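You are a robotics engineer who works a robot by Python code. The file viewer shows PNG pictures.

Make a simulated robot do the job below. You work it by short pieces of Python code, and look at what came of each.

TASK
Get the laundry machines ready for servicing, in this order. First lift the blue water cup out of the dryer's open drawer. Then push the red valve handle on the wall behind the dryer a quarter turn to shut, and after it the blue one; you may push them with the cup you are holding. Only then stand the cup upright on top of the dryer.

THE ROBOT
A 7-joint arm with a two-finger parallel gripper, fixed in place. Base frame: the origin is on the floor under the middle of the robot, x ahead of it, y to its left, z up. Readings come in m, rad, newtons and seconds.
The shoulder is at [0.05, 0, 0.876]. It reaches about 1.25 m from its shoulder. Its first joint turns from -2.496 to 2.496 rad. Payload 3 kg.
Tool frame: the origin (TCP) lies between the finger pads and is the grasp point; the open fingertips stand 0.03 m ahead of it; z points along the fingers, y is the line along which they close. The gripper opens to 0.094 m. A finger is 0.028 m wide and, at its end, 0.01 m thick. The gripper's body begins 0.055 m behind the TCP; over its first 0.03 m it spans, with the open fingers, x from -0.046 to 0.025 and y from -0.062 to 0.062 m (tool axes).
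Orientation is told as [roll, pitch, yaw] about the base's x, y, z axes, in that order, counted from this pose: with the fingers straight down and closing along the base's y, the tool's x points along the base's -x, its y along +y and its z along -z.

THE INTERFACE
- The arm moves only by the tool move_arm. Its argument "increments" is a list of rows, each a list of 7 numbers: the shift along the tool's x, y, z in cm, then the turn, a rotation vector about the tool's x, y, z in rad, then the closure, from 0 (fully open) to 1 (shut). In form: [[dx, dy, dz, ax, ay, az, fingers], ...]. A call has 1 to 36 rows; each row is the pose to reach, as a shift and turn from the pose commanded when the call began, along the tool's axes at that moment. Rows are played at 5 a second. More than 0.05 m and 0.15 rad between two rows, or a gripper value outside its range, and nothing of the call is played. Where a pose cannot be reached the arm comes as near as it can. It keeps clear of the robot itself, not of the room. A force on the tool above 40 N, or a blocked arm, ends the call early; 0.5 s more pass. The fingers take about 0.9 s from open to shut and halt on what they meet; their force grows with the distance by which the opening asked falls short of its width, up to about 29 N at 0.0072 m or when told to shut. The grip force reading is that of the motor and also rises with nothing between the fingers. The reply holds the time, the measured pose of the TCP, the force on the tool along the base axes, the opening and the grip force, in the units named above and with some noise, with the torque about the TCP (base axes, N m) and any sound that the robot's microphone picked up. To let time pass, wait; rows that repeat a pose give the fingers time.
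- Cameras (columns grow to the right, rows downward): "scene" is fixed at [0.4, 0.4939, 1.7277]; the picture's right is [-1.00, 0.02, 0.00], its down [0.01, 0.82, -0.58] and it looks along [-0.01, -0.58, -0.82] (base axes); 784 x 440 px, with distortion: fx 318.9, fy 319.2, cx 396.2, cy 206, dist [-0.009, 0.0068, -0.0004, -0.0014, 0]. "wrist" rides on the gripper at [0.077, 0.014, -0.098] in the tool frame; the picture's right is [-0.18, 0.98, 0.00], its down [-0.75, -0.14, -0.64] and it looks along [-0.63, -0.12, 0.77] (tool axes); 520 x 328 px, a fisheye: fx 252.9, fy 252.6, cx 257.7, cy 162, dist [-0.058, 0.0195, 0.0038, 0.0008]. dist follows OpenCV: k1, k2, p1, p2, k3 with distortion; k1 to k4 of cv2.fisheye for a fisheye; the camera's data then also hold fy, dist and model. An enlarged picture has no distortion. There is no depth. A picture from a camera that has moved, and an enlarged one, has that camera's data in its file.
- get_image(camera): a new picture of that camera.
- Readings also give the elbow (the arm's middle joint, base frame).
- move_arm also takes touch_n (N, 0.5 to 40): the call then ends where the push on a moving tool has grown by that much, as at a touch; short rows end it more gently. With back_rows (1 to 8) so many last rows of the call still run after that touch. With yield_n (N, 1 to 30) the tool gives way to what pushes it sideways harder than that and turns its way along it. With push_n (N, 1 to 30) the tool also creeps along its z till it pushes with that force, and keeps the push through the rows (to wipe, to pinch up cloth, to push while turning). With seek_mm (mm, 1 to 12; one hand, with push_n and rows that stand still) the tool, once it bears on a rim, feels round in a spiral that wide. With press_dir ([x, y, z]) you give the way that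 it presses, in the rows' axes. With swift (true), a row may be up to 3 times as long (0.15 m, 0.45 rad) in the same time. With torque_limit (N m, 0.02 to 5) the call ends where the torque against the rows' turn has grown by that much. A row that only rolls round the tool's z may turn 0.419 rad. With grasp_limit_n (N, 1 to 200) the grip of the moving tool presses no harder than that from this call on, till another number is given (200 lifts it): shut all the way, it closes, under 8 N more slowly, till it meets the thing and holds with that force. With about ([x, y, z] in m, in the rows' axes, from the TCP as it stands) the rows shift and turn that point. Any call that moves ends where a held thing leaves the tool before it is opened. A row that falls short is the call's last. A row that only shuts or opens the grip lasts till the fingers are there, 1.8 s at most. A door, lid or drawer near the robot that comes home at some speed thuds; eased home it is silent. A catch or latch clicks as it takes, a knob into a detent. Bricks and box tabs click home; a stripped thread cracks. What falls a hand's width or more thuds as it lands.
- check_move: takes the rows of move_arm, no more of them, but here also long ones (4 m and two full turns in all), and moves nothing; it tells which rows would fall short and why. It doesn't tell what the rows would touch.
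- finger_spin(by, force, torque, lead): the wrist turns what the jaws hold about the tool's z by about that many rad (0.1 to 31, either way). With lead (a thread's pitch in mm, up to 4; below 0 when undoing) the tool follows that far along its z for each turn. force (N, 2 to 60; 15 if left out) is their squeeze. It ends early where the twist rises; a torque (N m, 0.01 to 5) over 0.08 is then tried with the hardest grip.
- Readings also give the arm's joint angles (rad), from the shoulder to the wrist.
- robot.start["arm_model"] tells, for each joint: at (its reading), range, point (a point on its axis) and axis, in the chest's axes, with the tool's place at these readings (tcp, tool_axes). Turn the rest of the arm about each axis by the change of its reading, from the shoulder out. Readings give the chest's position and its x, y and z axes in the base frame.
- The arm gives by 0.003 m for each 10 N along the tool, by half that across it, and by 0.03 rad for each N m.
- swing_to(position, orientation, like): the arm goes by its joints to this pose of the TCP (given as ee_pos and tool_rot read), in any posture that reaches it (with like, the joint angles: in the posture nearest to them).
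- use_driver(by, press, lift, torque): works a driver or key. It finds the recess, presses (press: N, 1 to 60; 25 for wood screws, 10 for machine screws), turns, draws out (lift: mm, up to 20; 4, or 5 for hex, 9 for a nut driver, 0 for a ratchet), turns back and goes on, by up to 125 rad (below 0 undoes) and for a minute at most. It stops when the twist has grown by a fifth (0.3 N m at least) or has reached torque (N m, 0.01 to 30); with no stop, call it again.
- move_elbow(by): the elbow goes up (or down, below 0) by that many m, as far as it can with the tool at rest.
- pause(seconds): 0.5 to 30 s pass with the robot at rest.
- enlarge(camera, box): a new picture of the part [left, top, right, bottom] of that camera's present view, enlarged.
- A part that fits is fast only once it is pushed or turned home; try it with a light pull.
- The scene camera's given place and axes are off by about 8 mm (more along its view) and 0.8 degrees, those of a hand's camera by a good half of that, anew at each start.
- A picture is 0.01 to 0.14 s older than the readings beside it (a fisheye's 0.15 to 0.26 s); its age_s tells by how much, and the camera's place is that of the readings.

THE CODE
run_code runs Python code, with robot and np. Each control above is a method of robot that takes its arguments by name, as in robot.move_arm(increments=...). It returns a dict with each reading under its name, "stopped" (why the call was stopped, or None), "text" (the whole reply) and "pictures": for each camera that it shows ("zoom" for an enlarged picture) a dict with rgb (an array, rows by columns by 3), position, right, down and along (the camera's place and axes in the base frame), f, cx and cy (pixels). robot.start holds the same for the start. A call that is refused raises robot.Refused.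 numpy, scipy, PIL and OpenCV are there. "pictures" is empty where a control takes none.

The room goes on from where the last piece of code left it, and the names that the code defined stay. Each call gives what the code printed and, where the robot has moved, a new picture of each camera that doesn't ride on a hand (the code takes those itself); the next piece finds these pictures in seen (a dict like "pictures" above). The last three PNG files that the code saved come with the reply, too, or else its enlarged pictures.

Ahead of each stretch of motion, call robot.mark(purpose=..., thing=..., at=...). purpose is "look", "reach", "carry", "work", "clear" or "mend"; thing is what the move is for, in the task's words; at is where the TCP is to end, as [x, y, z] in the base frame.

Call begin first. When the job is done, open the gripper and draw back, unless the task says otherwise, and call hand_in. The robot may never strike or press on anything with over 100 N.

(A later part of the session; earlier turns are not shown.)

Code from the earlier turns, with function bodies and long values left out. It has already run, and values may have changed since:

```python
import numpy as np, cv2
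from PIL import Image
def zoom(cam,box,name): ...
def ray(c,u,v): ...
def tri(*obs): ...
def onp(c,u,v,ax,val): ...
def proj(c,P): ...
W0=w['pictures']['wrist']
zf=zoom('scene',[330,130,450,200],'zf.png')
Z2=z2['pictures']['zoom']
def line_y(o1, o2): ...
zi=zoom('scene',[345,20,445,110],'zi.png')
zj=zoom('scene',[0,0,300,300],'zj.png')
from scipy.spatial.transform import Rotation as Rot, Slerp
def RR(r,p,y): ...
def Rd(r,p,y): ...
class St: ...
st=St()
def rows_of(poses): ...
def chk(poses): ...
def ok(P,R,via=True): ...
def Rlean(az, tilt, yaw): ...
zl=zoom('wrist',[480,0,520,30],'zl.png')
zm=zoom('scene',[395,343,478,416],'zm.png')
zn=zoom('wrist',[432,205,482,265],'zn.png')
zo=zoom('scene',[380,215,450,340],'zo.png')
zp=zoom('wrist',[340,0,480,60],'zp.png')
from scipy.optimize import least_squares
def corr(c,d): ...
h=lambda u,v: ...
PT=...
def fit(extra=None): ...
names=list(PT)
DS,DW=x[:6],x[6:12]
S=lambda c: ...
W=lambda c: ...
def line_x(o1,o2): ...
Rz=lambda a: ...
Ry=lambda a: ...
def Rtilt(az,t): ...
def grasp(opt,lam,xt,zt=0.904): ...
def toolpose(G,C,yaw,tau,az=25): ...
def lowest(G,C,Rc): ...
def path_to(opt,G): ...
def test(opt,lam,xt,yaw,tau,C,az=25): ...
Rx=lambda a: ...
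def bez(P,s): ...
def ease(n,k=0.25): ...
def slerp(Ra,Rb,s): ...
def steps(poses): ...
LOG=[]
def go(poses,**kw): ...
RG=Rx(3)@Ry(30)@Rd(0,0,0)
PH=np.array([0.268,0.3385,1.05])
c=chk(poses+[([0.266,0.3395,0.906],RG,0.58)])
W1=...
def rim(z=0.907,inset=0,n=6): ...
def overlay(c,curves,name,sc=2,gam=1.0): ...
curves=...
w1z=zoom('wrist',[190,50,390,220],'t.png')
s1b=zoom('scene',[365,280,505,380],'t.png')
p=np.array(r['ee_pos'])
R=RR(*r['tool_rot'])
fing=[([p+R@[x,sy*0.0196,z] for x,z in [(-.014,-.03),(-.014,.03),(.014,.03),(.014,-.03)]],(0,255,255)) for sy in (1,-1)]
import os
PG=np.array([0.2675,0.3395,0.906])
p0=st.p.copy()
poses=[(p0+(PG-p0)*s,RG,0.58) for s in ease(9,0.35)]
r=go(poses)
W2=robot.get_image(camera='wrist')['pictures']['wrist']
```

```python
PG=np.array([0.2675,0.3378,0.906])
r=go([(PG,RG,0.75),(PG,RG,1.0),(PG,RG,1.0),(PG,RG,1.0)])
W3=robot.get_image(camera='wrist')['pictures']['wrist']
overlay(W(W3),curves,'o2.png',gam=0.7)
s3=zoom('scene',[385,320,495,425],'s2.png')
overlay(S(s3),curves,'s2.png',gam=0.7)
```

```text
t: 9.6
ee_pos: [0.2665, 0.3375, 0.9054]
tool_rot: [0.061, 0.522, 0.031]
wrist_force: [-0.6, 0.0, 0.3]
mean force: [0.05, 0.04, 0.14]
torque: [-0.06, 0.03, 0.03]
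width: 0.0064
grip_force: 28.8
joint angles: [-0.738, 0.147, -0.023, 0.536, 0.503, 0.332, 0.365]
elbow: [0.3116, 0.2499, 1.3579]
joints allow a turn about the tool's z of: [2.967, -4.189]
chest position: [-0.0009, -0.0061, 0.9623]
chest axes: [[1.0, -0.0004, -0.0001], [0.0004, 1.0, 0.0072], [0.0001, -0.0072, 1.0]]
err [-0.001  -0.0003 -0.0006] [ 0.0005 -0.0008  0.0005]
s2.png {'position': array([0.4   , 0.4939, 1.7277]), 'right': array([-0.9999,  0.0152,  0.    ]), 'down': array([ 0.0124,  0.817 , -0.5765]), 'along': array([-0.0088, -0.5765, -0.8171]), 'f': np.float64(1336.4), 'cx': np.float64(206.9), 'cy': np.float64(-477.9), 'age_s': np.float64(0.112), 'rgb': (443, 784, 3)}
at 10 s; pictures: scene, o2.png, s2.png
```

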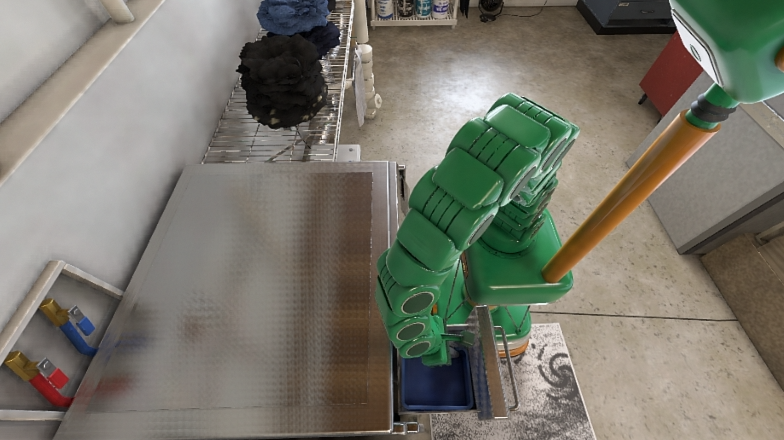

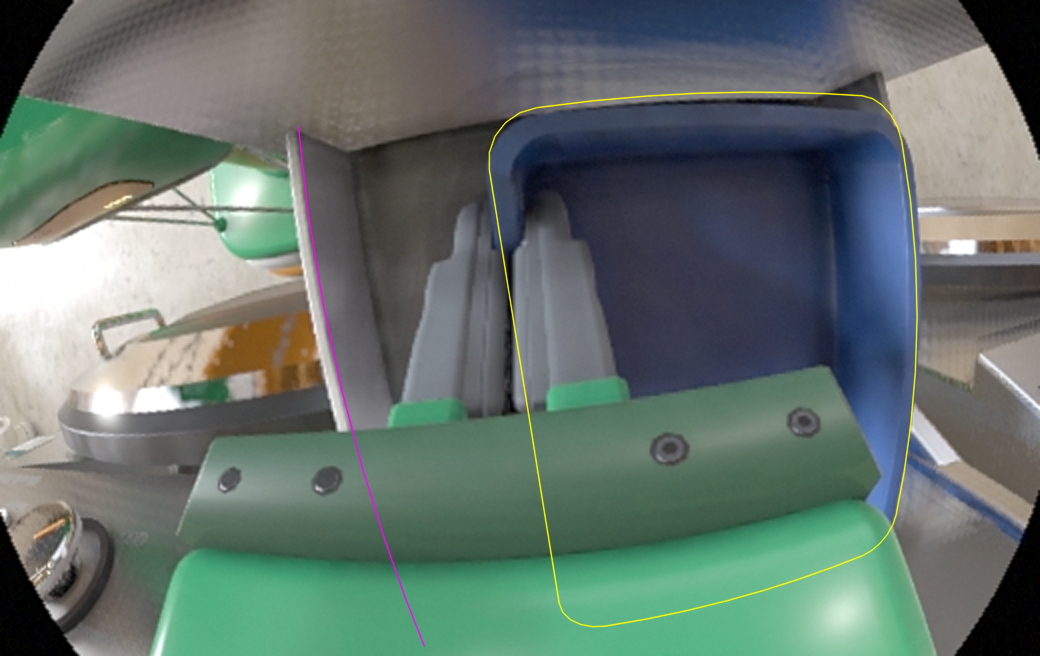

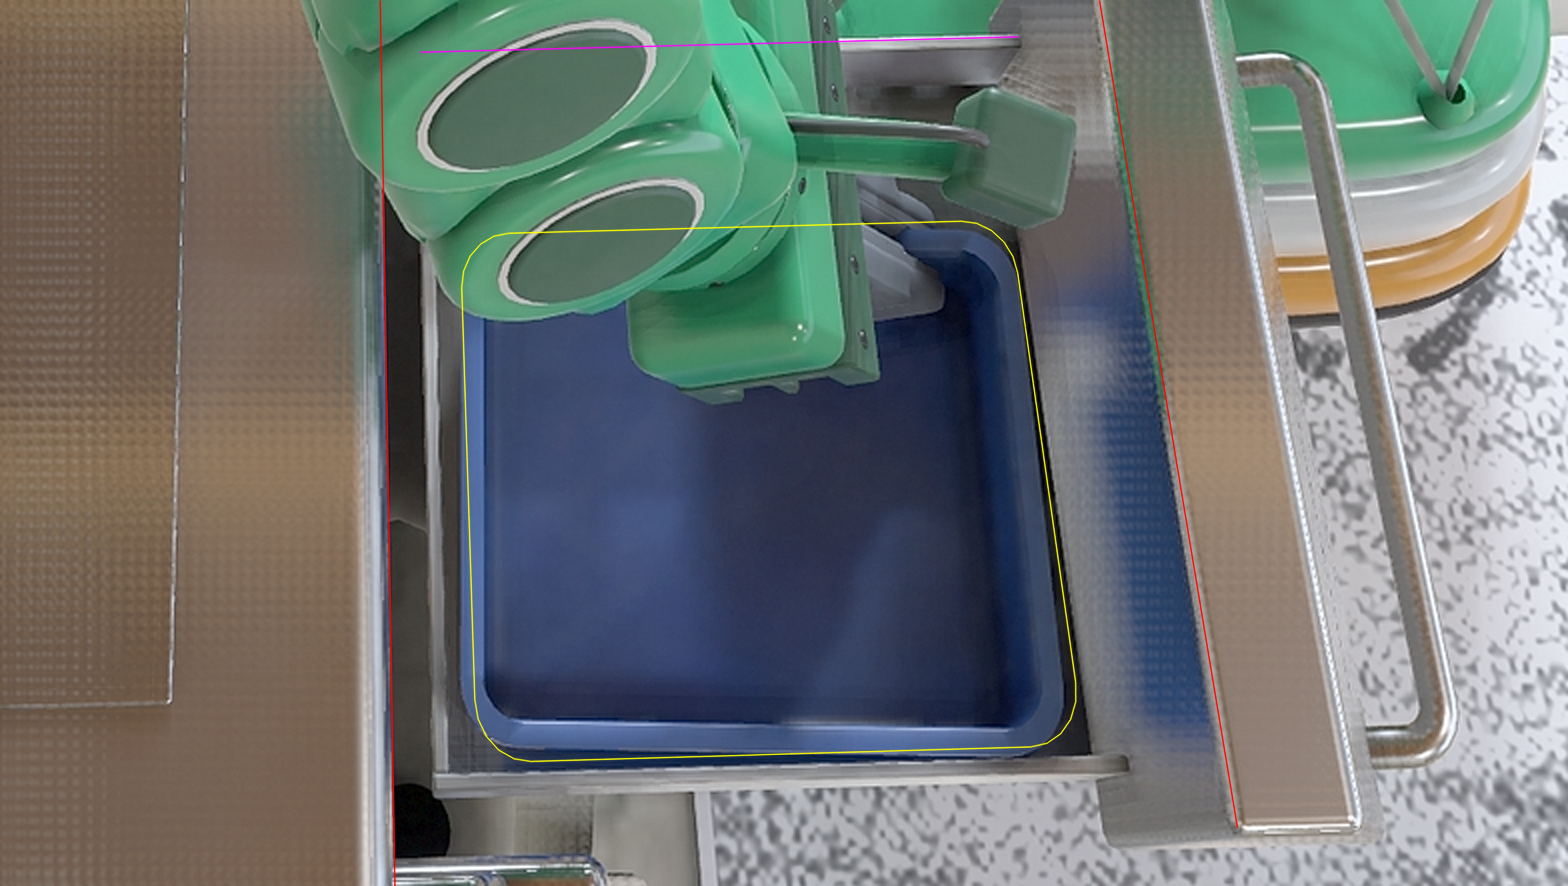

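```python
robot.mark(purpose='carry',thing='blue water cup',at=[0.275,0.337,1.10])
p0=st.p.copy()
poses=[(bez([p0,p0+[0,0,0.08],p0+[0.002,0,0.16],[0.275,0.337,1.10]],s),RG,1.0) for s in ease(11,0.4)]
print(steps(poses))
r=go(poses)
W4=robot.get_image(camera='wrist')['pictures']['wrist']
overlay(W(W4),[],'o2.png',gam=0.8)
s4=zoom('scene',[375,320,505,435],'s2.png')
overlay(S(s4),[],'s2.png',gam=0.8)
```

```text
(np.float64(0.0335953218242516), 0.0)
t: 12.1
ee_pos: [0.2738, 0.3375, 1.1]
tool_rot: [0.061, 0.522, 0.031]
wrist_force: [-0.1, 0.2, -1.1]
torque: [-0.01, -0.02, 0.0]
width: 0.0064
grip_force: 28.5
joint angles: [-0.653, 0.061, -0.089, 0.452, 0.513, 0.525, 0.525]
elbow: [0.2309, 0.1961, 1.4691]
joints allow a turn about the tool's z of: [2.269, -4.363]
chest position: [-0.0009, -0.0061, 0.9623]
chest axes: [[1.0, -0.0004, -0.0001], [0.0004, 1.0, 0.0073], [0.0001, -0.0073, 1.0]]
err [-0.0012  0.0005  0.    ] [ 0.0005 -0.0008  0.0005]
s2.png {'position': array([0.4   , 0.4939, 1.7277]), 'right': array([-0.9999,  0.0152,  0.    ]), 'down': array([ 0.0124,  0.817 , -0.5765]), 'along': array([-0.0088, -0.5765, -0.8171]), 'f': np.float64(1220.2), 'cx': np.float64(222.8), 'cy': np.float64(-436.4), 'age_s': np.float64(0.073), 'rgb': (443, 784, 3)}
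at 12 s; pictures: scene, o2.png, s2.png
```

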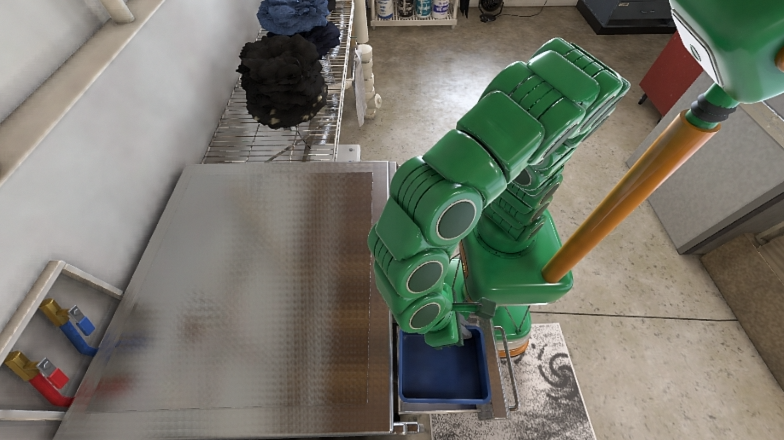

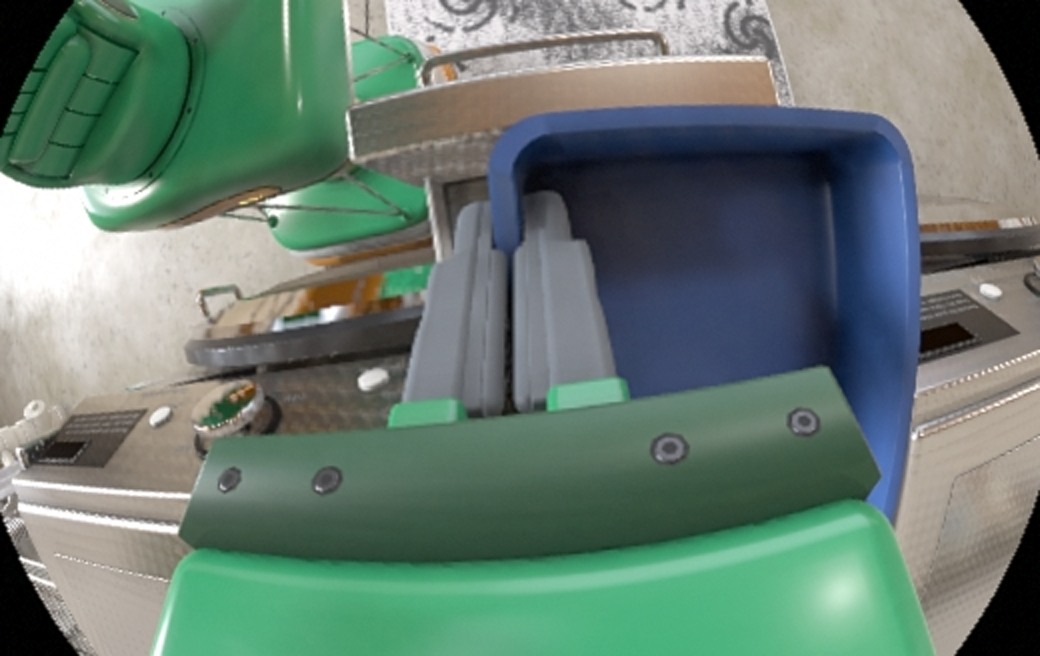

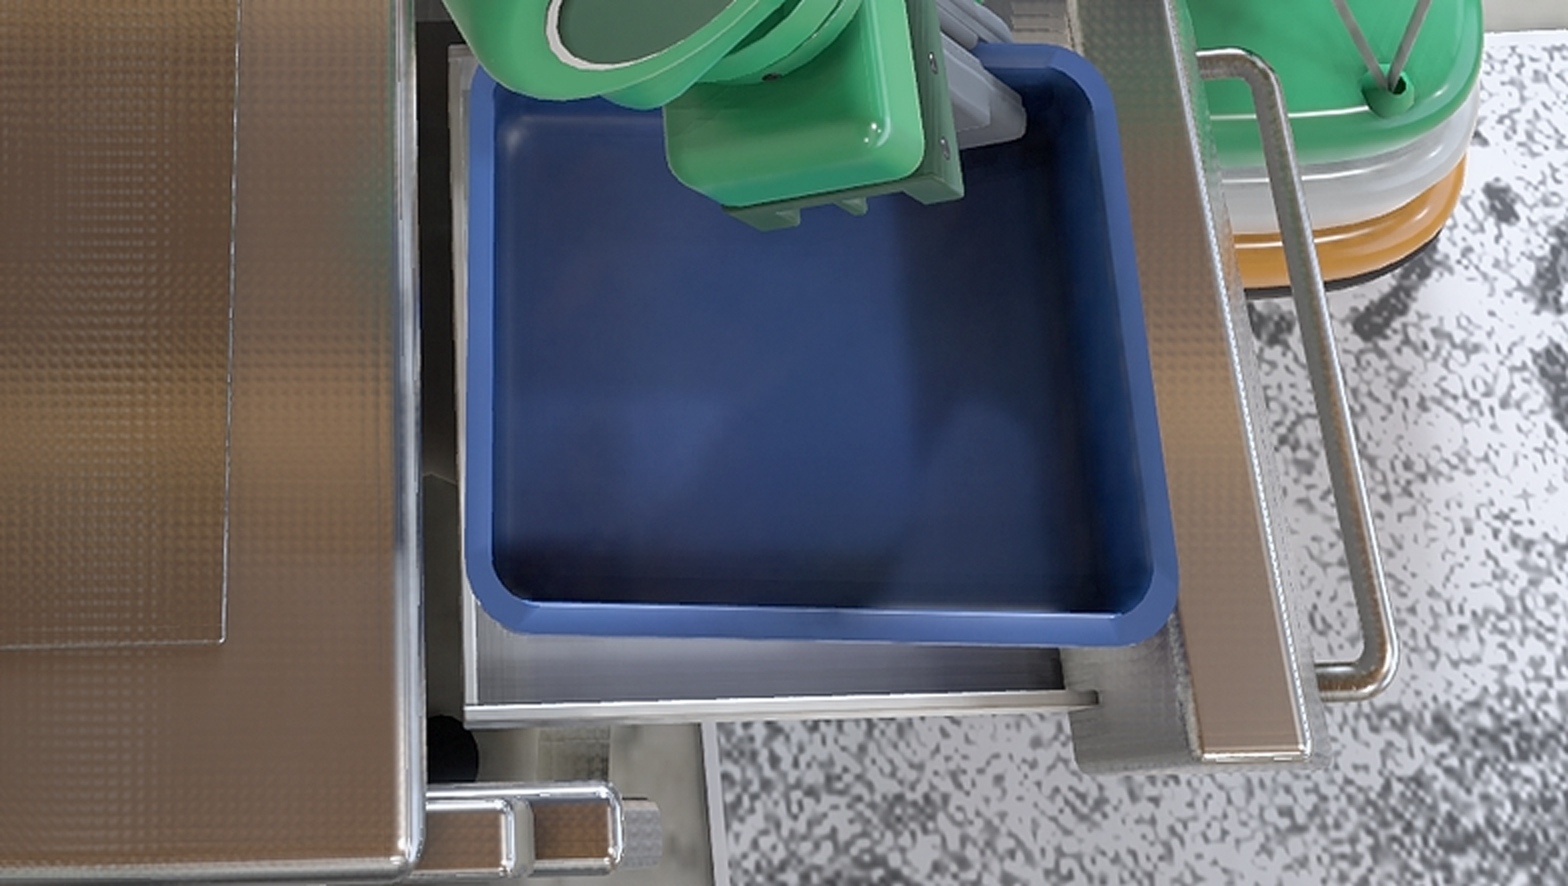

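```python
def blue_mask(rgb):
    f=cv2.GaussianBlur(rgb.astype(np.float32),(0,0),0.7)
    return (f[...,2]-f[...,0])/(f.sum(-1)+15)
overlay(W2,[],'a1.png',sc=3,gam=0.55)
overlay(W4,[],'a2.png',sc=3,gam=0.7)
```

```text
at 12 s; pictures: a1.png, a2.png
```

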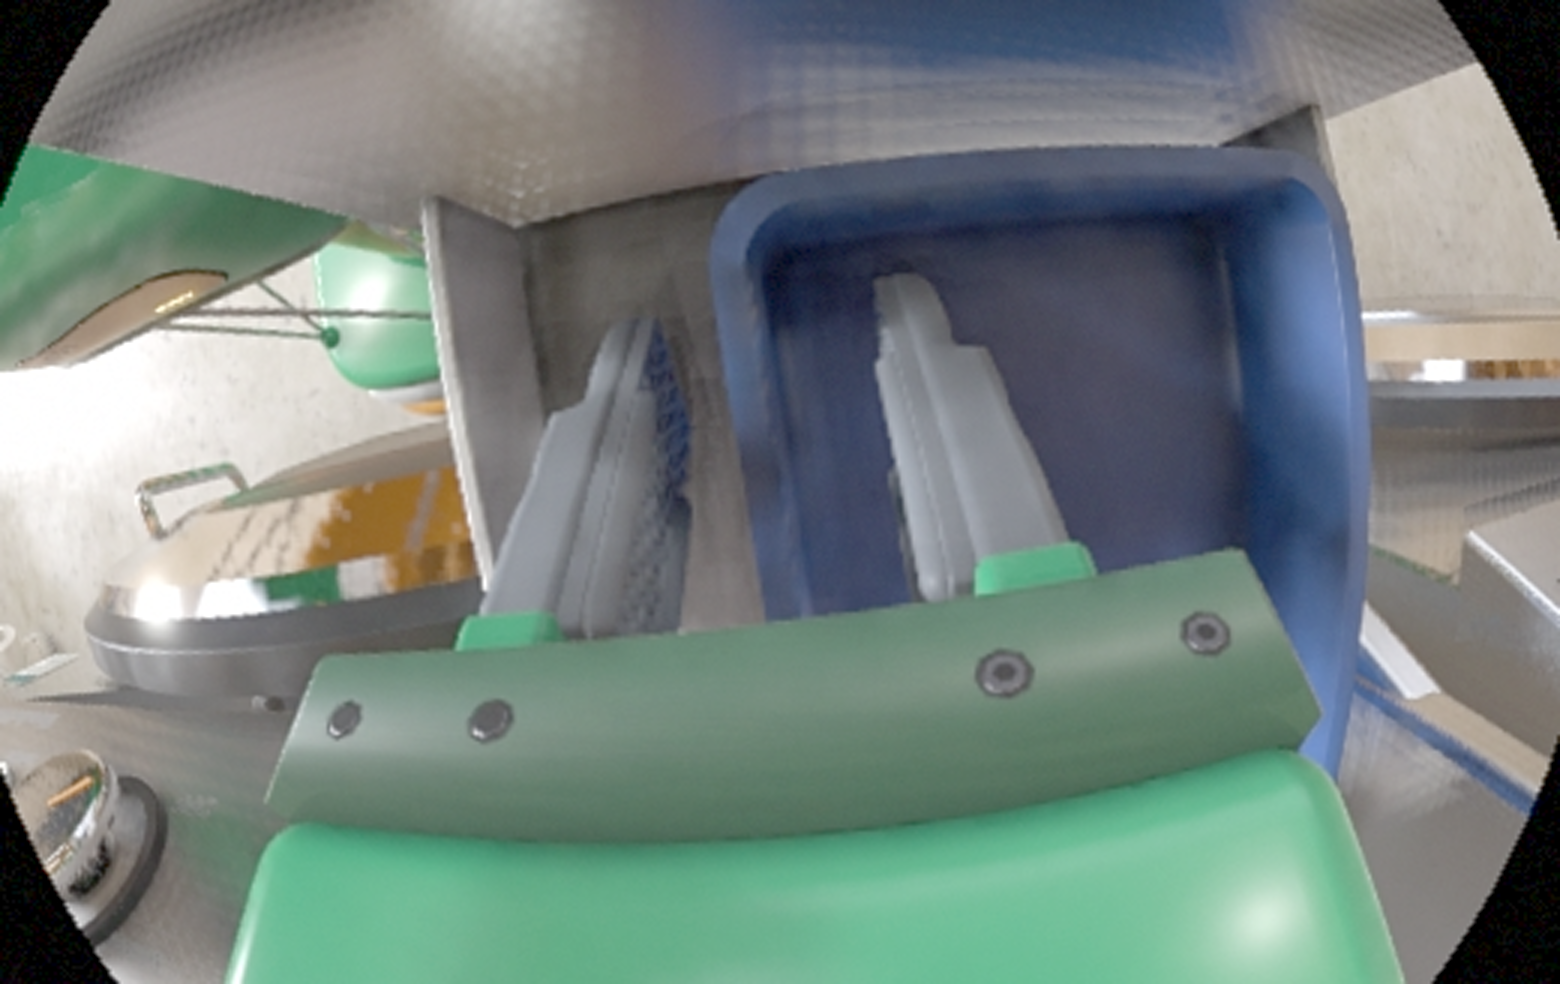

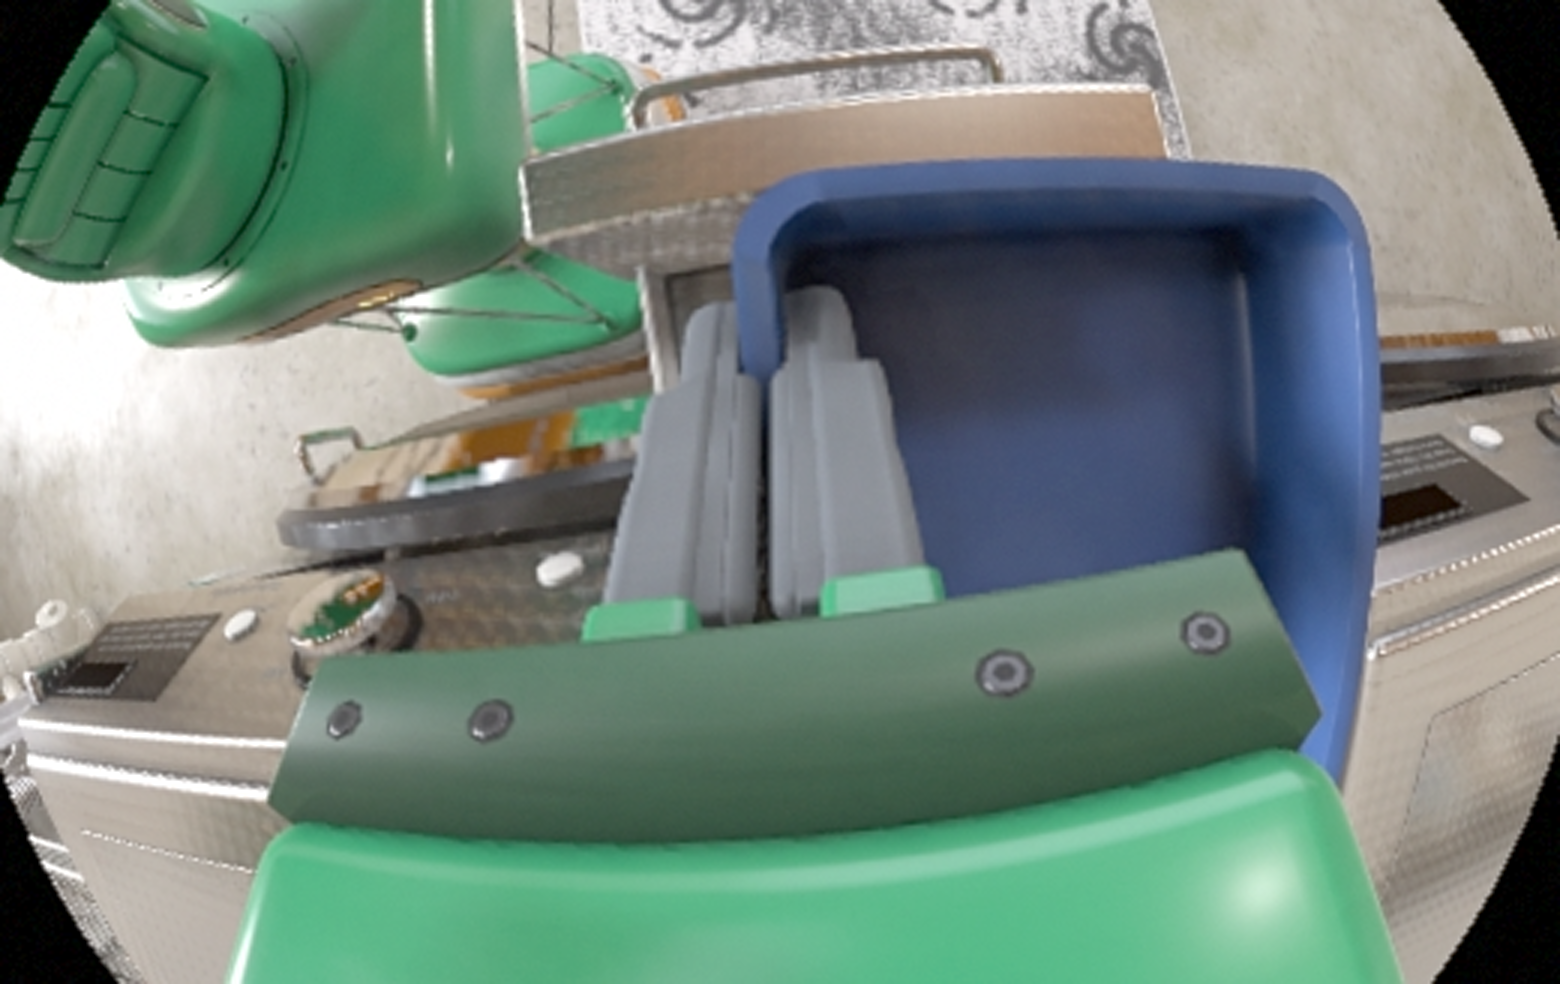

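```python
h3=lambda u,v:((u-1)/3,(v-1)/3)
REST=[('s',zm,[h(*q) for q in [(365,160),(372,450),(380,720),(386,77),(450,56),(760,49),(1080,42),(1140,62),(1163,120),(1203,420),(1242,700),(1226,774),(1170,797),(760,808),(470,815),(400,790)]]),
 ('w',zl,[h(*q) for q in [(712,560),(524,924),(950,172),(700,892),(1000,698)]]),
 ('w',w1z,[h(*q) for q in [(306,420),(340,640),(372,850),(360,347),(450,331),(700,290),(780,277),(835,293)]]),
 ('w',W2,[h3(*q) for q in [(710,260),(727,400),(763,610),(725,203),(780,172),(950,152),(1100,145),(1250,149),(1318,171),(1345,230),(1364,350),(1368,500),(1355,700)]])]
LIFT=[('s',s4,[h(*q) for q in [(470,110),(468,350),(467,570),(484,614),(530,633),(830,639),(1120,646),(1166,626),(1178,575),(1148,340),(1114,105),(1094,62),(1045,43),(990,42)]]),
 ('w',W4,[h3(*q) for q in [(733,270),(740,350),(752,203),(810,171),(950,160),(1100,157),(1280,167),(1340,186),(1366,240),(1379,380),(1377,520),(1363,680),(1345,780)]])]
PT['dr_front']+= [('w',W2,*h3(436,199)),('w',w1z,*h(80,343))]
PT['rod']+=[('w',W2,*h3(331,336)),('w',W4,*h3(410,331)),('w',w1z,*h(62,434))]
PT['but2']+=[('w',W4,*h3(560,571))]
PT['but1']+=[('w',W4,*h3(240,627))]
def sdf(q,hx,hy,rr):
    a=np.abs(q)-[hx-rr,hy-rr]; return np.linalg.norm(np.maximum(a,0))+min(a.max(),0)-rr
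def outline_res(obs,D,c0,Rc,hx,hy,rr):
    r=[]
    for k,c,L in obs:
        cc=corr(c,D[k])
        for u,v in L:
            o,d=ray(cc,u,v); o=Rc.T@(o-c0); d=Rc.T@d; q=o-d*o[2]/d[2]
            r.append(sdf(q[:2],hx,hy,rr)/0.0006)
    return r
P4=np.array(r['ee_pos']);R4=RR(*r['tool_rot'])
def fit2():
    P0=np.concatenate([tri(*[(corr(c,{'s':DS,'w':DW}[k]),u,v) for k,c,u,v in PT[n]])[0] for n in names])
    def res(x):
        D={'s':x[:6],'w':x[6:12]}; zt,xb,xi=x[12:15]; P=x[28:].reshape(-1,3); r=[]
        for n,p in zip(names,P):
            for k,c,u,v in PT[n]:
                o,d=ray(corr(c,D[k]),u,v); q=p-o; r+=list(np.cross(d,q/np.linalg.norm(q))/(0.001 if 'dist' not in c else 0.003))
        def on(k,c,u,v):
            o,d=ray(corr(c,D[k]),u,v); return o+d*(zt-o[2])/d[2]
        for k,c,u,v in [('s',Z2,384,4),('s',Z2,180,440),('s',zj,303,245),('w',zn,*h(50,268)),('w',zn,*h(600,212))]: r.append((on(k,c,u,v)[0]-xb)/0.002)
        for k,c,u,v in [('s',zf,283,265),('s',zo,*h(456,870)),('w',zp,*h(0,963)),('w',zp,*h(1038,765))]: r.append((on(k,c,u,v)[0]-xi)/0.001)
        pi=dict(zip(names,P))
        r+=[(pi['inner'][2]-zt)/0.001,(pi['pcorner'][2]-pi['pcorner2'][2])/0.002,(pi['dr_front'][2]-pi['dr_rear_py'][2])/0.002,(pi['rnut'][2]-pi['bnut'][2])/0.001]
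        r+=list((proj(corr(zi,D['s']),[0.4083,-0.1901+0.055,1.258])-[336,395])/3)
        r+=outline_res(REST,D,x[15:18],Rz(x[18]),*x[19:22])
        r+=outline_res(LIFT,D,x[22:25],Rot.from_rotvec(x[25:28]).as_matrix(),*x[19:22])
        r+=list(x[:3]/[0.005,0.005,0.009])+list(x[3:6]/0.009)+list(x[6:9]/0.003)+list(x[9:12]/0.005)
        return np.array(r)
    sol=least_squares(res,np.concatenate([DS,DW,[1.001,1.021,0.45],[0.299,0.3995,0.907,0,0.0785,0.0635,0.014],[0.307,0.3995,1.101,0,0,-0.02],P0]),loss='soft_l1',x_scale=0.01)
    x=sol.x; print('cost',sol.cost,'s',x[:6].round(4),'w',x[6:12].round(4),'zt,xb,xi',x[12:15].round(4))
    print('cup rest',x[15:22].round(4),'lift',x[22:25].round(4),np.degrees(x[25:28]).round(2))
    print('sd',np.sqrt(np.diag(np.linalg.inv(sol.jac.T@sol.jac)))[:28].round(4))
    for n,p in zip(names,x[28:].reshape(-1,3)): print(n,p.round(4))
    return x
x2=fit2()
```

```text
cost 275.2036673921695 s [ 0.0002 -0.0013  0.0042 -0.0057  0.0109  0.0076] w [-0.      0.0036  0.0019  0.0012  0.0012 -0.0011] zt,xb,xi [1.0022 1.0164 0.4496]
cup rest [ 0.3001  0.3973  0.9071 -0.2201  0.0785  0.0634  0.0133] lift [0.3109 0.3957 1.1035] [ 0.78 -1.52 -2.43]
sd [2.100e-03 2.100e-03 2.500e-03 1.900e-03 2.500e-03 1.900e-03 2.300e-03
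 1.700e-03 1.800e-03 1.900e-03 1.700e-03 1.200e-03 2.600e-03 3.100e-03
 1.900e-03 1.800e-03 2.300e-03 2.000e-03 2.113e-01 3.000e-04 2.000e-04
 7.000e-04 1.700e-03 2.300e-03 2.100e-03 1.430e-02 7.500e-03 4.200e-03]
rnut [0.9914 0.3834 1.1166]
bnut [0.9913 0.2933 1.1166]
r_top_my [0.9958 0.3726 1.1216]
r_top_py [0.9963 0.3865 1.1278]
b_top_my [0.9959 0.2828 1.1218]
b_top_py [0.9968 0.2972 1.1273]
r_tip_my [0.9936 0.3996 1.0597]
r_tip_py [0.9938 0.4145 1.0663]
b_tip_my [0.9918 0.3097 1.0606]
b_tip_py [0.9936 0.3249 1.0656]
inner [ 0.4486 -0.1388  1.0022]
pcorner [ 0.3781 -0.1867  0.992 ]
but1 [0.3451 0.0071 0.9096]
but2 [0.3394 0.215  0.8882]
pcorner2 [0.3799 0.2581 0.9916]
dr_front [0.2091 0.2845 0.9001]
dr_rear_py [0.3897 0.4657 0.9004]
rod [0.1771 0.119  0.3101]
at 12 s; pictures: none, as the robot has not moved
```

```python
D={'s':x2[:6],'w':x2[6:12]}
for n,p in zip(names,x2[28:].reshape(-1,3)):
    print(n,[np.round(proj(corr(c,D[k]),p)-[u,v],1).tolist() for k,c,u,v in PT[n]])
for o in REST: print(np.round(outline_res([o],D,x2[15:18],Rz(x2[18]),*x2[19:22]),1))
for o in LIFT: print(np.round(outline_res([o],D,x2[22:25],Rot.from_rotvec(x2[25:28]).as_matrix(),*x2[19:22]),1))
for c in (W0,W1,w1z,W2,W3,W4): print(c['position'],c['right'],c['down'],c['along'])
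```

```text
rnut [[-1.2, -0.8], [-0.0, -0.6]]
bnut [[-0.5, -0.5], [-0.1, -0.3]]
r_top_my [[-0.8, -0.6], [-0.1, -0.4]]
r_top_py [[5.0, 1.4], [-0.7, 2.0]]
b_top_my [[-0.6, -0.5], [-0.1, -0.3]]
b_top_py [[2.1, 1.0], [-0.3, 1.1]]
r_tip_my [[-0.9, -0.6], [-0.0, -0.4]]
r_tip_py [[-0.3, -0.3], [-0.1, -0.1]]
b_tip_my [[-0.3, -0.4], [-0.1, -0.1]]
b_tip_py [[-0.7, -0.6], [-0.1, -0.3]]
inner [[0.4, 0.3], [-0.2, 0.3]]
pcorner [[1.1, 0.4], [-0.2, 0.5]]
but1 [[-0.4, -0.9], [0.0, 0.1], [0.2, -1.4]]
but2 [[-0.4, -1.2], [0.0, 0.3], [0.5, -1.7]]
pcorner2 [[0.8, -0.1], [-0.2, 0.4]]
dr_front [[1.4, 4.4], [1.3, -2.0], [2.0, -1.0], [-2.1, 1.3]]
dr_rear_py [[0.3, -0.0], [-0.2, 0.2]]
rod [[-2.6, -0.3], [0.0, -1.1], [77.2, -5.1], [67.1, -3.5], [-0.6, 0.0]]
[ 0.   0.7  0.8 -0.4  0.  -0.2 -0.4  0.9  0.  -0.7 -0.8 -0.8 -0.2 -0.3
 -0.6  0.9]
[ 0.5  0.1 -1.8 -1.9 -0.1]
[-3.9 -3.8 -3.5  0.3  0.7  0.5  0.4  1.3]
[ 0.6  2.   1.7  0.8  0.2  0.3  0.3 -0.3 -2.5 -1.8  0.4  0.1  2.9]
[-0.2 -0.3 -0.4  0.4 -0.1 -0.1  0.3  0.2  0.4  1.4  0.9  0.7 -0.1 -0.2]
[ 0.4  1.  -1.3 -0.7 -0.7 -0.6 -0.8 -0.3  0.7  0.1 -1.3 -0.2  0.5]
[ 0.3298 -0.1747  1.3857] [0.1856 0.9826 0.0016] [ 0.7529 -0.1432  0.6423] [ 0.6315 -0.1181 -0.7664]
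[0.2488 0.3499 1.172 ] [ 0.1592  0.9866 -0.0373] [ 0.9734 -0.1505  0.1726] [ 0.1647 -0.0639 -0.9843]
[0.2488 0.3499 1.172 ] [ 0.1592  0.9866 -0.0373] [ 0.9734 -0.1505  0.1726] [ 0.1647 -0.0639 -0.9843]
[0.2483 0.3469 1.0302] [ 0.159   0.9865 -0.0398] [ 0.9731 -0.1498  0.1748] [ 0.1666 -0.0664 -0.9838]
[0.2488 0.3457 1.0303] [ 0.1583  0.9866 -0.0401] [ 0.9737 -0.1492  0.1727] [ 0.1644 -0.0664 -0.9842]
[0.2575 0.3443 1.2242] [ 0.1599  0.9864 -0.0388] [ 0.9733 -0.151   0.1731] [ 0.1649 -0.0654 -0.9841]
at 12 s; pictures: none, as the robot has not moved
```

```python
PT['rod']=[PT['rod'][0],PT['rod'][1],PT['rod'][4]]
x2=fit2(); DS,DW=x2[:6],x2[6:12]
```

```text
cost 50.518698363546214 s [-0.0001 -0.0017  0.0043 -0.0061  0.0115  0.0075] w [-0.      0.0035  0.0017  0.0019  0.0007 -0.0008] zt,xb,xi [1.0019 1.016  0.4495]
cup rest [ 0.3     0.3973  0.9071 -0.2306  0.0785  0.0634  0.0133] lift [0.3108 0.3956 1.1036] [ 0.79 -1.48 -2.45]
sd [2.100e-03 2.100e-03 2.500e-03 1.900e-03 2.500e-03 1.900e-03 2.300e-03
 1.700e-03 1.800e-03 1.900e-03 1.700e-03 1.200e-03 2.600e-03 3.000e-03
 1.900e-03 1.800e-03 2.300e-03 2.000e-03 2.129e-01 3.000e-04 2.000e-04
 7.000e-04 1.600e-03 2.300e-03 2.000e-03 1.420e-02 7.500e-03 4.200e-03]
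rnut [0.9915 0.3831 1.1161]
bnut [0.9913 0.2929 1.1161]
r_top_my [0.9959 0.3723 1.1211]
r_top_py [0.9964 0.3861 1.1273]
b_top_my [0.9959 0.2825 1.1214]
b_top_py [0.9968 0.2969 1.1269]
r_tip_my [0.9936 0.3993 1.0592]
r_tip_py [0.9939 0.4142 1.0658]
b_tip_my [0.9919 0.3094 1.0601]
b_tip_py [0.9936 0.3246 1.0651]
inner [ 0.4483 -0.1389  1.002 ]
pcorner [ 0.3777 -0.1868  0.9918]
but1 [0.3447 0.0071 0.9097]
but2 [0.3391 0.2149 0.8883]
pcorner2 [0.3797 0.258  0.9916]
dr_front [0.2089 0.2845 0.9002]
dr_rear_py [0.3896 0.4657 0.9004]
rod [0.1764 0.1193 0.3092]
at 12 s; pictures: none, as the robot has not moved
```

```python
HX,HY,CR,CH=0.0785,0.0634,0.0133,0.047
Rc4=Rot.from_rotvec(x2[25:28]).as_matrix(); c4=x2[22:25]
st.p=np.array([0.2743,0.3372,1.100]); st.R=R4.copy()
tcp_c=Rc4.T@(st.p-c4); Rt_c=Rc4.T@R4      # tool pose in the cup frame
KC=np.array([-HX+CR,HY-CR,0])
print(tcp_c.round(4))
def Rcup(yaw,tau,az=25): return Rtilt(az,tau)@Rz(yaw)
def poseC(c,Rc,g=1.0): return (np.array(c)+Rc@tcp_c,Rc@Rt_c,g)
def poseK(K,Rc,g=1.0): return poseC(np.array(K)-Rc@KC,Rc,g)
def cup_of(p,R):
    Rc=R@Rt_c.T; return np.array(p)-Rc@tcp_c,Rc
def cuprim(z=0,inset=0,n=6):
    pts=[]
    for (sx,sy),a0 in [((1,1),0),((-1,1),90),((-1,-1),180),((1,-1),270)]:
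        for a in np.radians(np.linspace(a0,a0+90,n)): pts.append([sx*(HX-CR)+(CR-inset)*np.cos(a),sy*(HY-CR)+(CR-inset)*np.sin(a),z])
    return np.array(pts+[pts[0]])
def low(pose):
    c,Rc=cup_of(*pose[:2]); return round(float((c+cuprim(-CH,0.002)@Rc.T)[:,2].min()),4)
RP=Rcup(-133,8)
KP=np.array([0.958,0.436,1.088])
cE=KP-RP@KC; cS,RS=cup_of(st.p,st.R)
carry=[]
for s in ease(26,0.2):
    c=bez([cS,cS+[0.12,0,0.04],cE+[-0.15,-0.02,0.045],cE],s)
    Rc=Rtilt(25,8*s**2)@slerp(RS,Rz(-133),s)
    carry.append(poseC(c,Rc))
print(steps(carry),min(low(p) for p in carry),carry[-1][0])
for tau in (5,6,7,8):
    RQ=Rcup(-133,tau)
    push=[poseK(K,RQ) for K in ([0.999,0.44,1.08],[0.999,0.40,1.08],[0.999,0.35,1.08],[0.999,0.33,1.085],[0.999,0.25,1.085])]
    print(tau,[low(p) for p in push]); chk(carry+push)
```

```text
[-0.034  -0.0599 -0.0018]
(np.float64(0.035415590727546305), 0.11003129185157803) 1.0178 [0.85711087 0.48862692 1.07640906]
5 [1.0184, 1.0184, 1.0184, 1.0234, 1.0234]
every row is in reach
6 [1.0155, 1.0155, 1.0155, 1.0205, 1.0205]
every row is in reach
7 [1.0127, 1.0127, 1.0127, 1.0177, 1.0177]
every row is in reach
8 [1.0098, 1.0098, 1.0098, 1.0148, 1.0148]
every row is in reach
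at 12 s; pictures: scene
```

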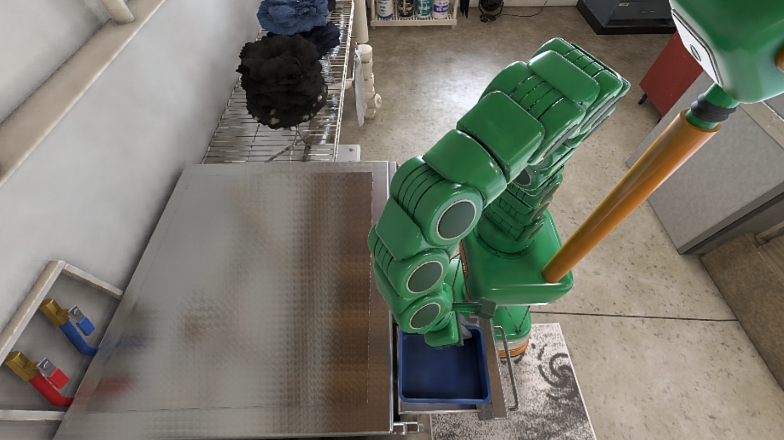

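```python
YAW,TAU=-136,6.5
RP=Rcup(YAW,TAU)
KP=np.array([0.962,0.436,1.086])
cE=KP-RP@KC
carry=[]
for s in ease(26,0.2):
    c=bez([cS,cS+[0.12,0,0.04],cE+[-0.15,-0.02,0.045],cE],s)
    carry.append(poseC(c,Rtilt(25,TAU*s**2)@slerp(RS,Rz(YAW),s)))
push=[poseK(K,RP) for K in ([1.0,0.44,1.08],[0.999,0.40,1.08],[0.999,0.35,1.08],[0.999,0.33,1.085],[0.999,0.25,1.085])]
print(steps(carry),min(low(p) for p in carry))
c=chk(carry+push)
def look(tag,wbox=[330,0,520,170],sbox=[0,280,150,430]):
    global Wl,wz,sz
    Wl=robot.get_image(camera='wrist')['pictures']['wrist']
    wz=robot.enlarge(camera='wrist',box=wbox)['pictures']['zoom']
    sz=robot.enlarge(camera='scene',box=sbox)['pictures']['zoom']
    overlay(Wl,[],tag+'_w.png'); overlay(wz,[],tag+'_wz.png'); overlay(sz,[],tag+'_sz.png')
if 'every' in c['text']:
    robot.mark(purpose='reach',thing='red valve handle',at=[float(v) for v in carry[-1][0].round(3)])
    r=go(carry); look('p')
```

```text
(np.float64(0.03596538286002066), 0.11235220471181948) 1.0204
every row is in reach
t: 18.4
ee_pos: [0.8634, 0.4909, 1.0774]
tool_rot: [0.096, 0.654, -2.279]
wrist_force: [0.5, 0.2, -0.3]
torque: [0.03, 0.04, 0.04]
width: 0.0064
grip_force: 28.6
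joint angles: [-0.229, 0.386, -0.188, 0.054, 0.216, 0.363, 2.901]
elbow: [0.53, 0.2495, 1.2577]
joints allow a turn about the tool's z of: [0.175, -5.934]
chest position: [-0.0008, -0.006, 0.9623]
chest axes: [[1.0, -0.0004, -0.0002], [0.0004, 1.0, 0.0072], [0.0002, -0.0072, 1.0]]
err [-0.0003 -0.0028  0.0006] [0.0042 0.0024 0.0005]
at 18 s; pictures: scene, p_w.png, p_wz.png, p_sz.png
```

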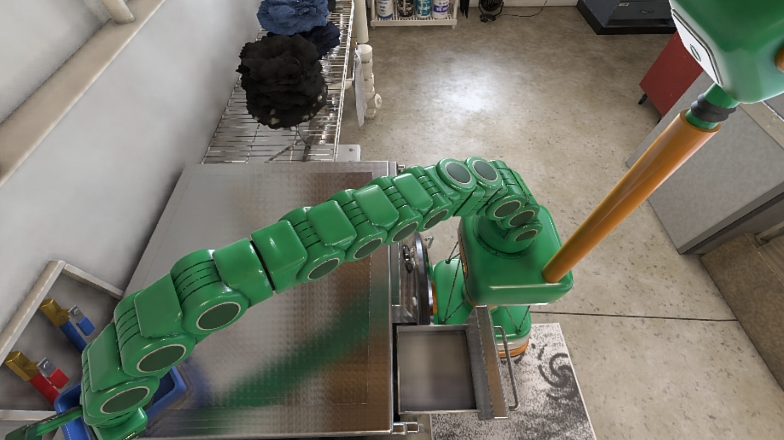

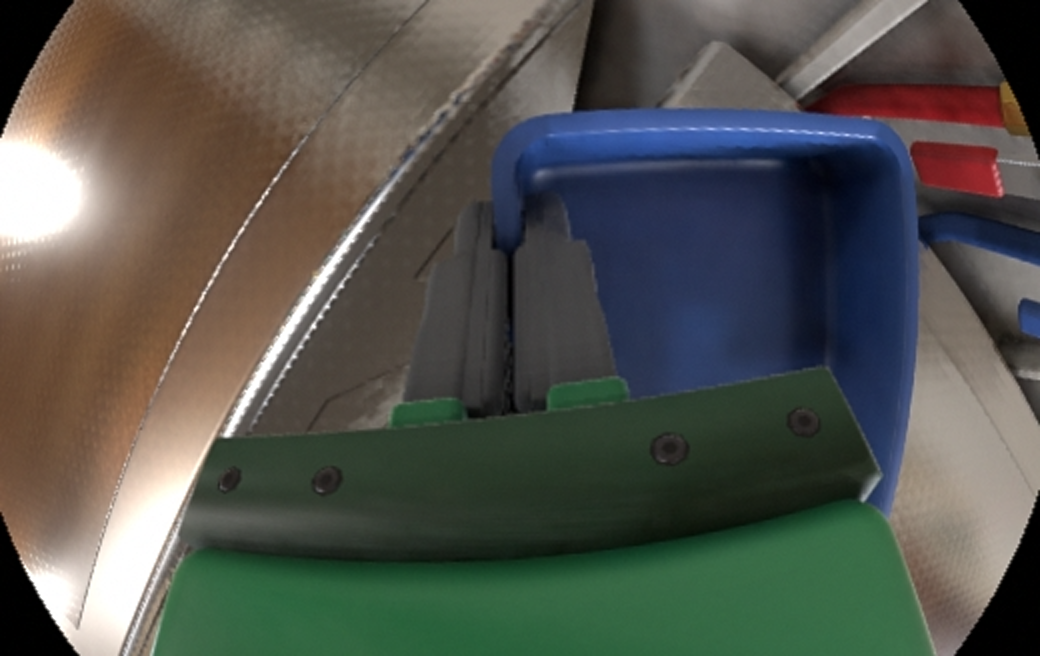

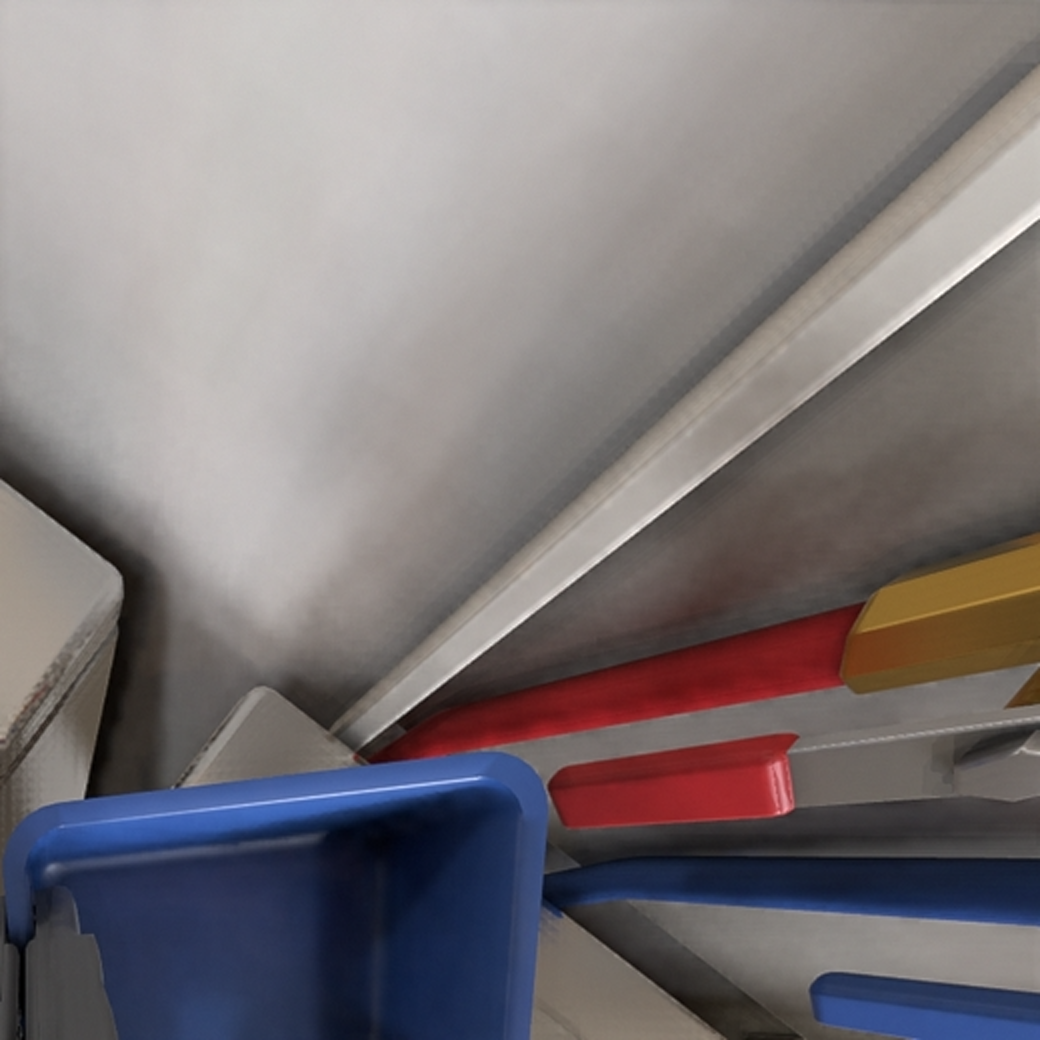

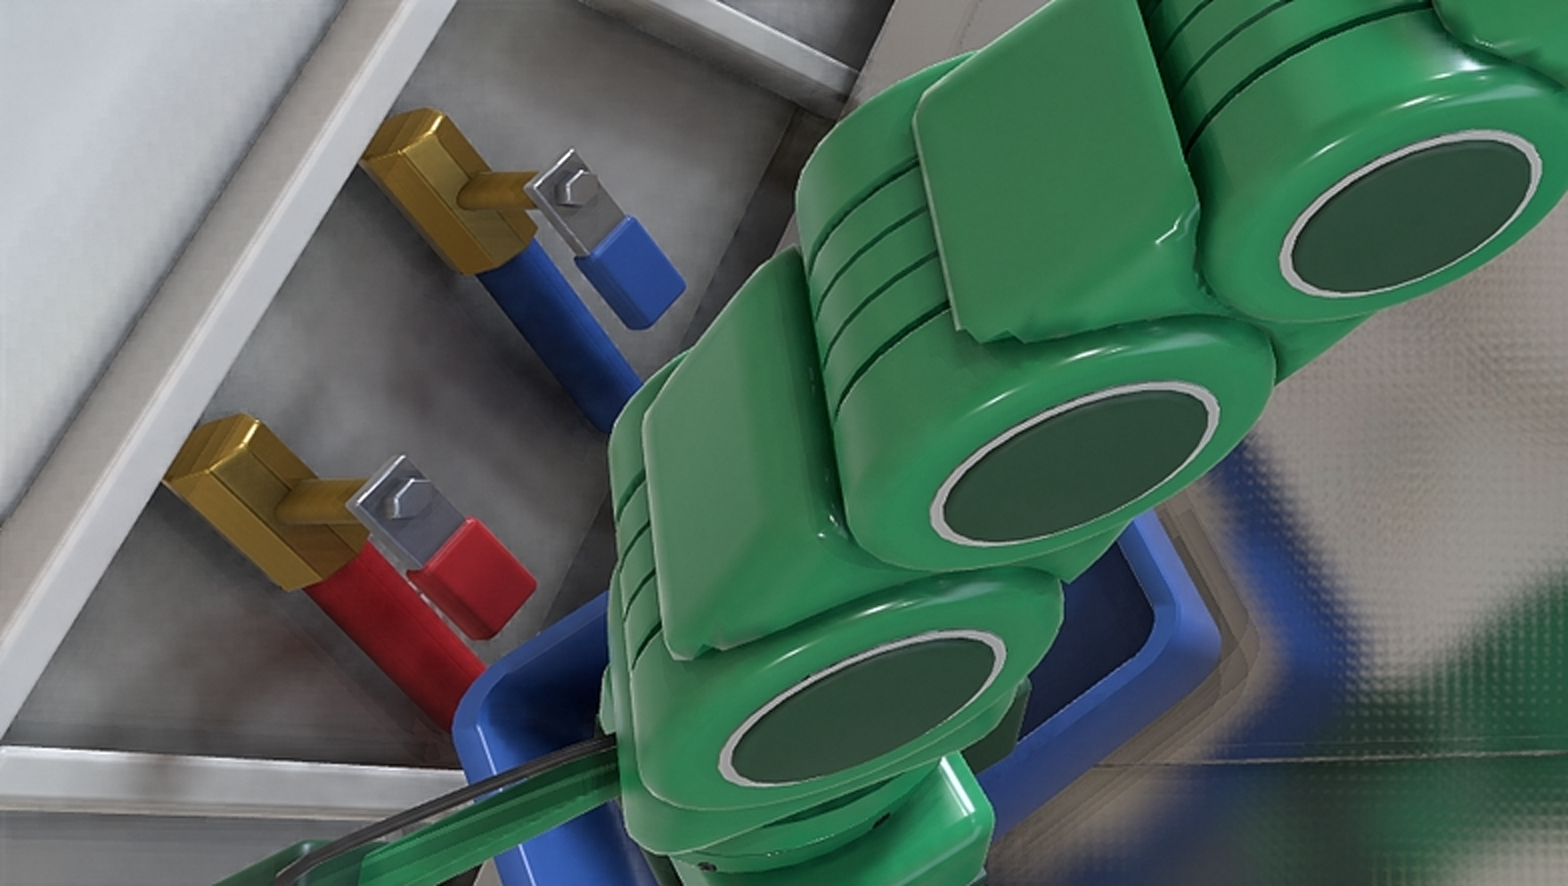

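```python
PIV={'r':np.array([0.3831,1.1161]),'b':np.array([0.2929,1.1161])}
XF,XB,LL,HW=0.9935,1.0005,0.0595,0.009
def lever(k,phi):
    a=np.radians(phi); u=np.array([np.sin(a),-np.cos(a)]); v=np.array([np.cos(a),np.sin(a)])
    out=[]
    for x in (XF,XB):
        out.append(([[x,*(PIV[k]+u*l+v*w_)] for l,w_ in [(0.032,-HW),(LL,-HW),(LL,HW),(0.032,HW),(0.032,-HW)]],(0,255,0) if x==XF else (0,160,160)))
    out.append(([[XF+0.002,*(PIV[k]+u*l+v*w_)] for l,w_ in [(0.032,-0.008),(-0.009,-0.008),(-0.009,0.008),(0.032,0.008)]],(0,255,0)))
    return out
def cupcurves(r):
    c,Rc=cup_of(r['ee_pos'],RR(*r['tool_rot']))
    return [(c+cuprim()@Rc.T,(255,255,0))]
top=[([[1.016,0.2,1.002],[1.016,0.498,1.002],[0.8,0.498,1.002]],(255,0,255))]
cv=lever('r',24)+lever('b',24)+cupcurves(r)+top
overlay(W(wz),cv,'p_wz.png'); overlay(S(sz),cv,'p_sz.png')
c_,Rc_=cup_of(r['ee_pos'],RR(*r['tool_rot'])); print('K',c_+Rc_@KC)
```

```text
K [0.96174748 0.43316087 1.08614776]
at 18 s; pictures: p_wz.png, p_sz.png
```

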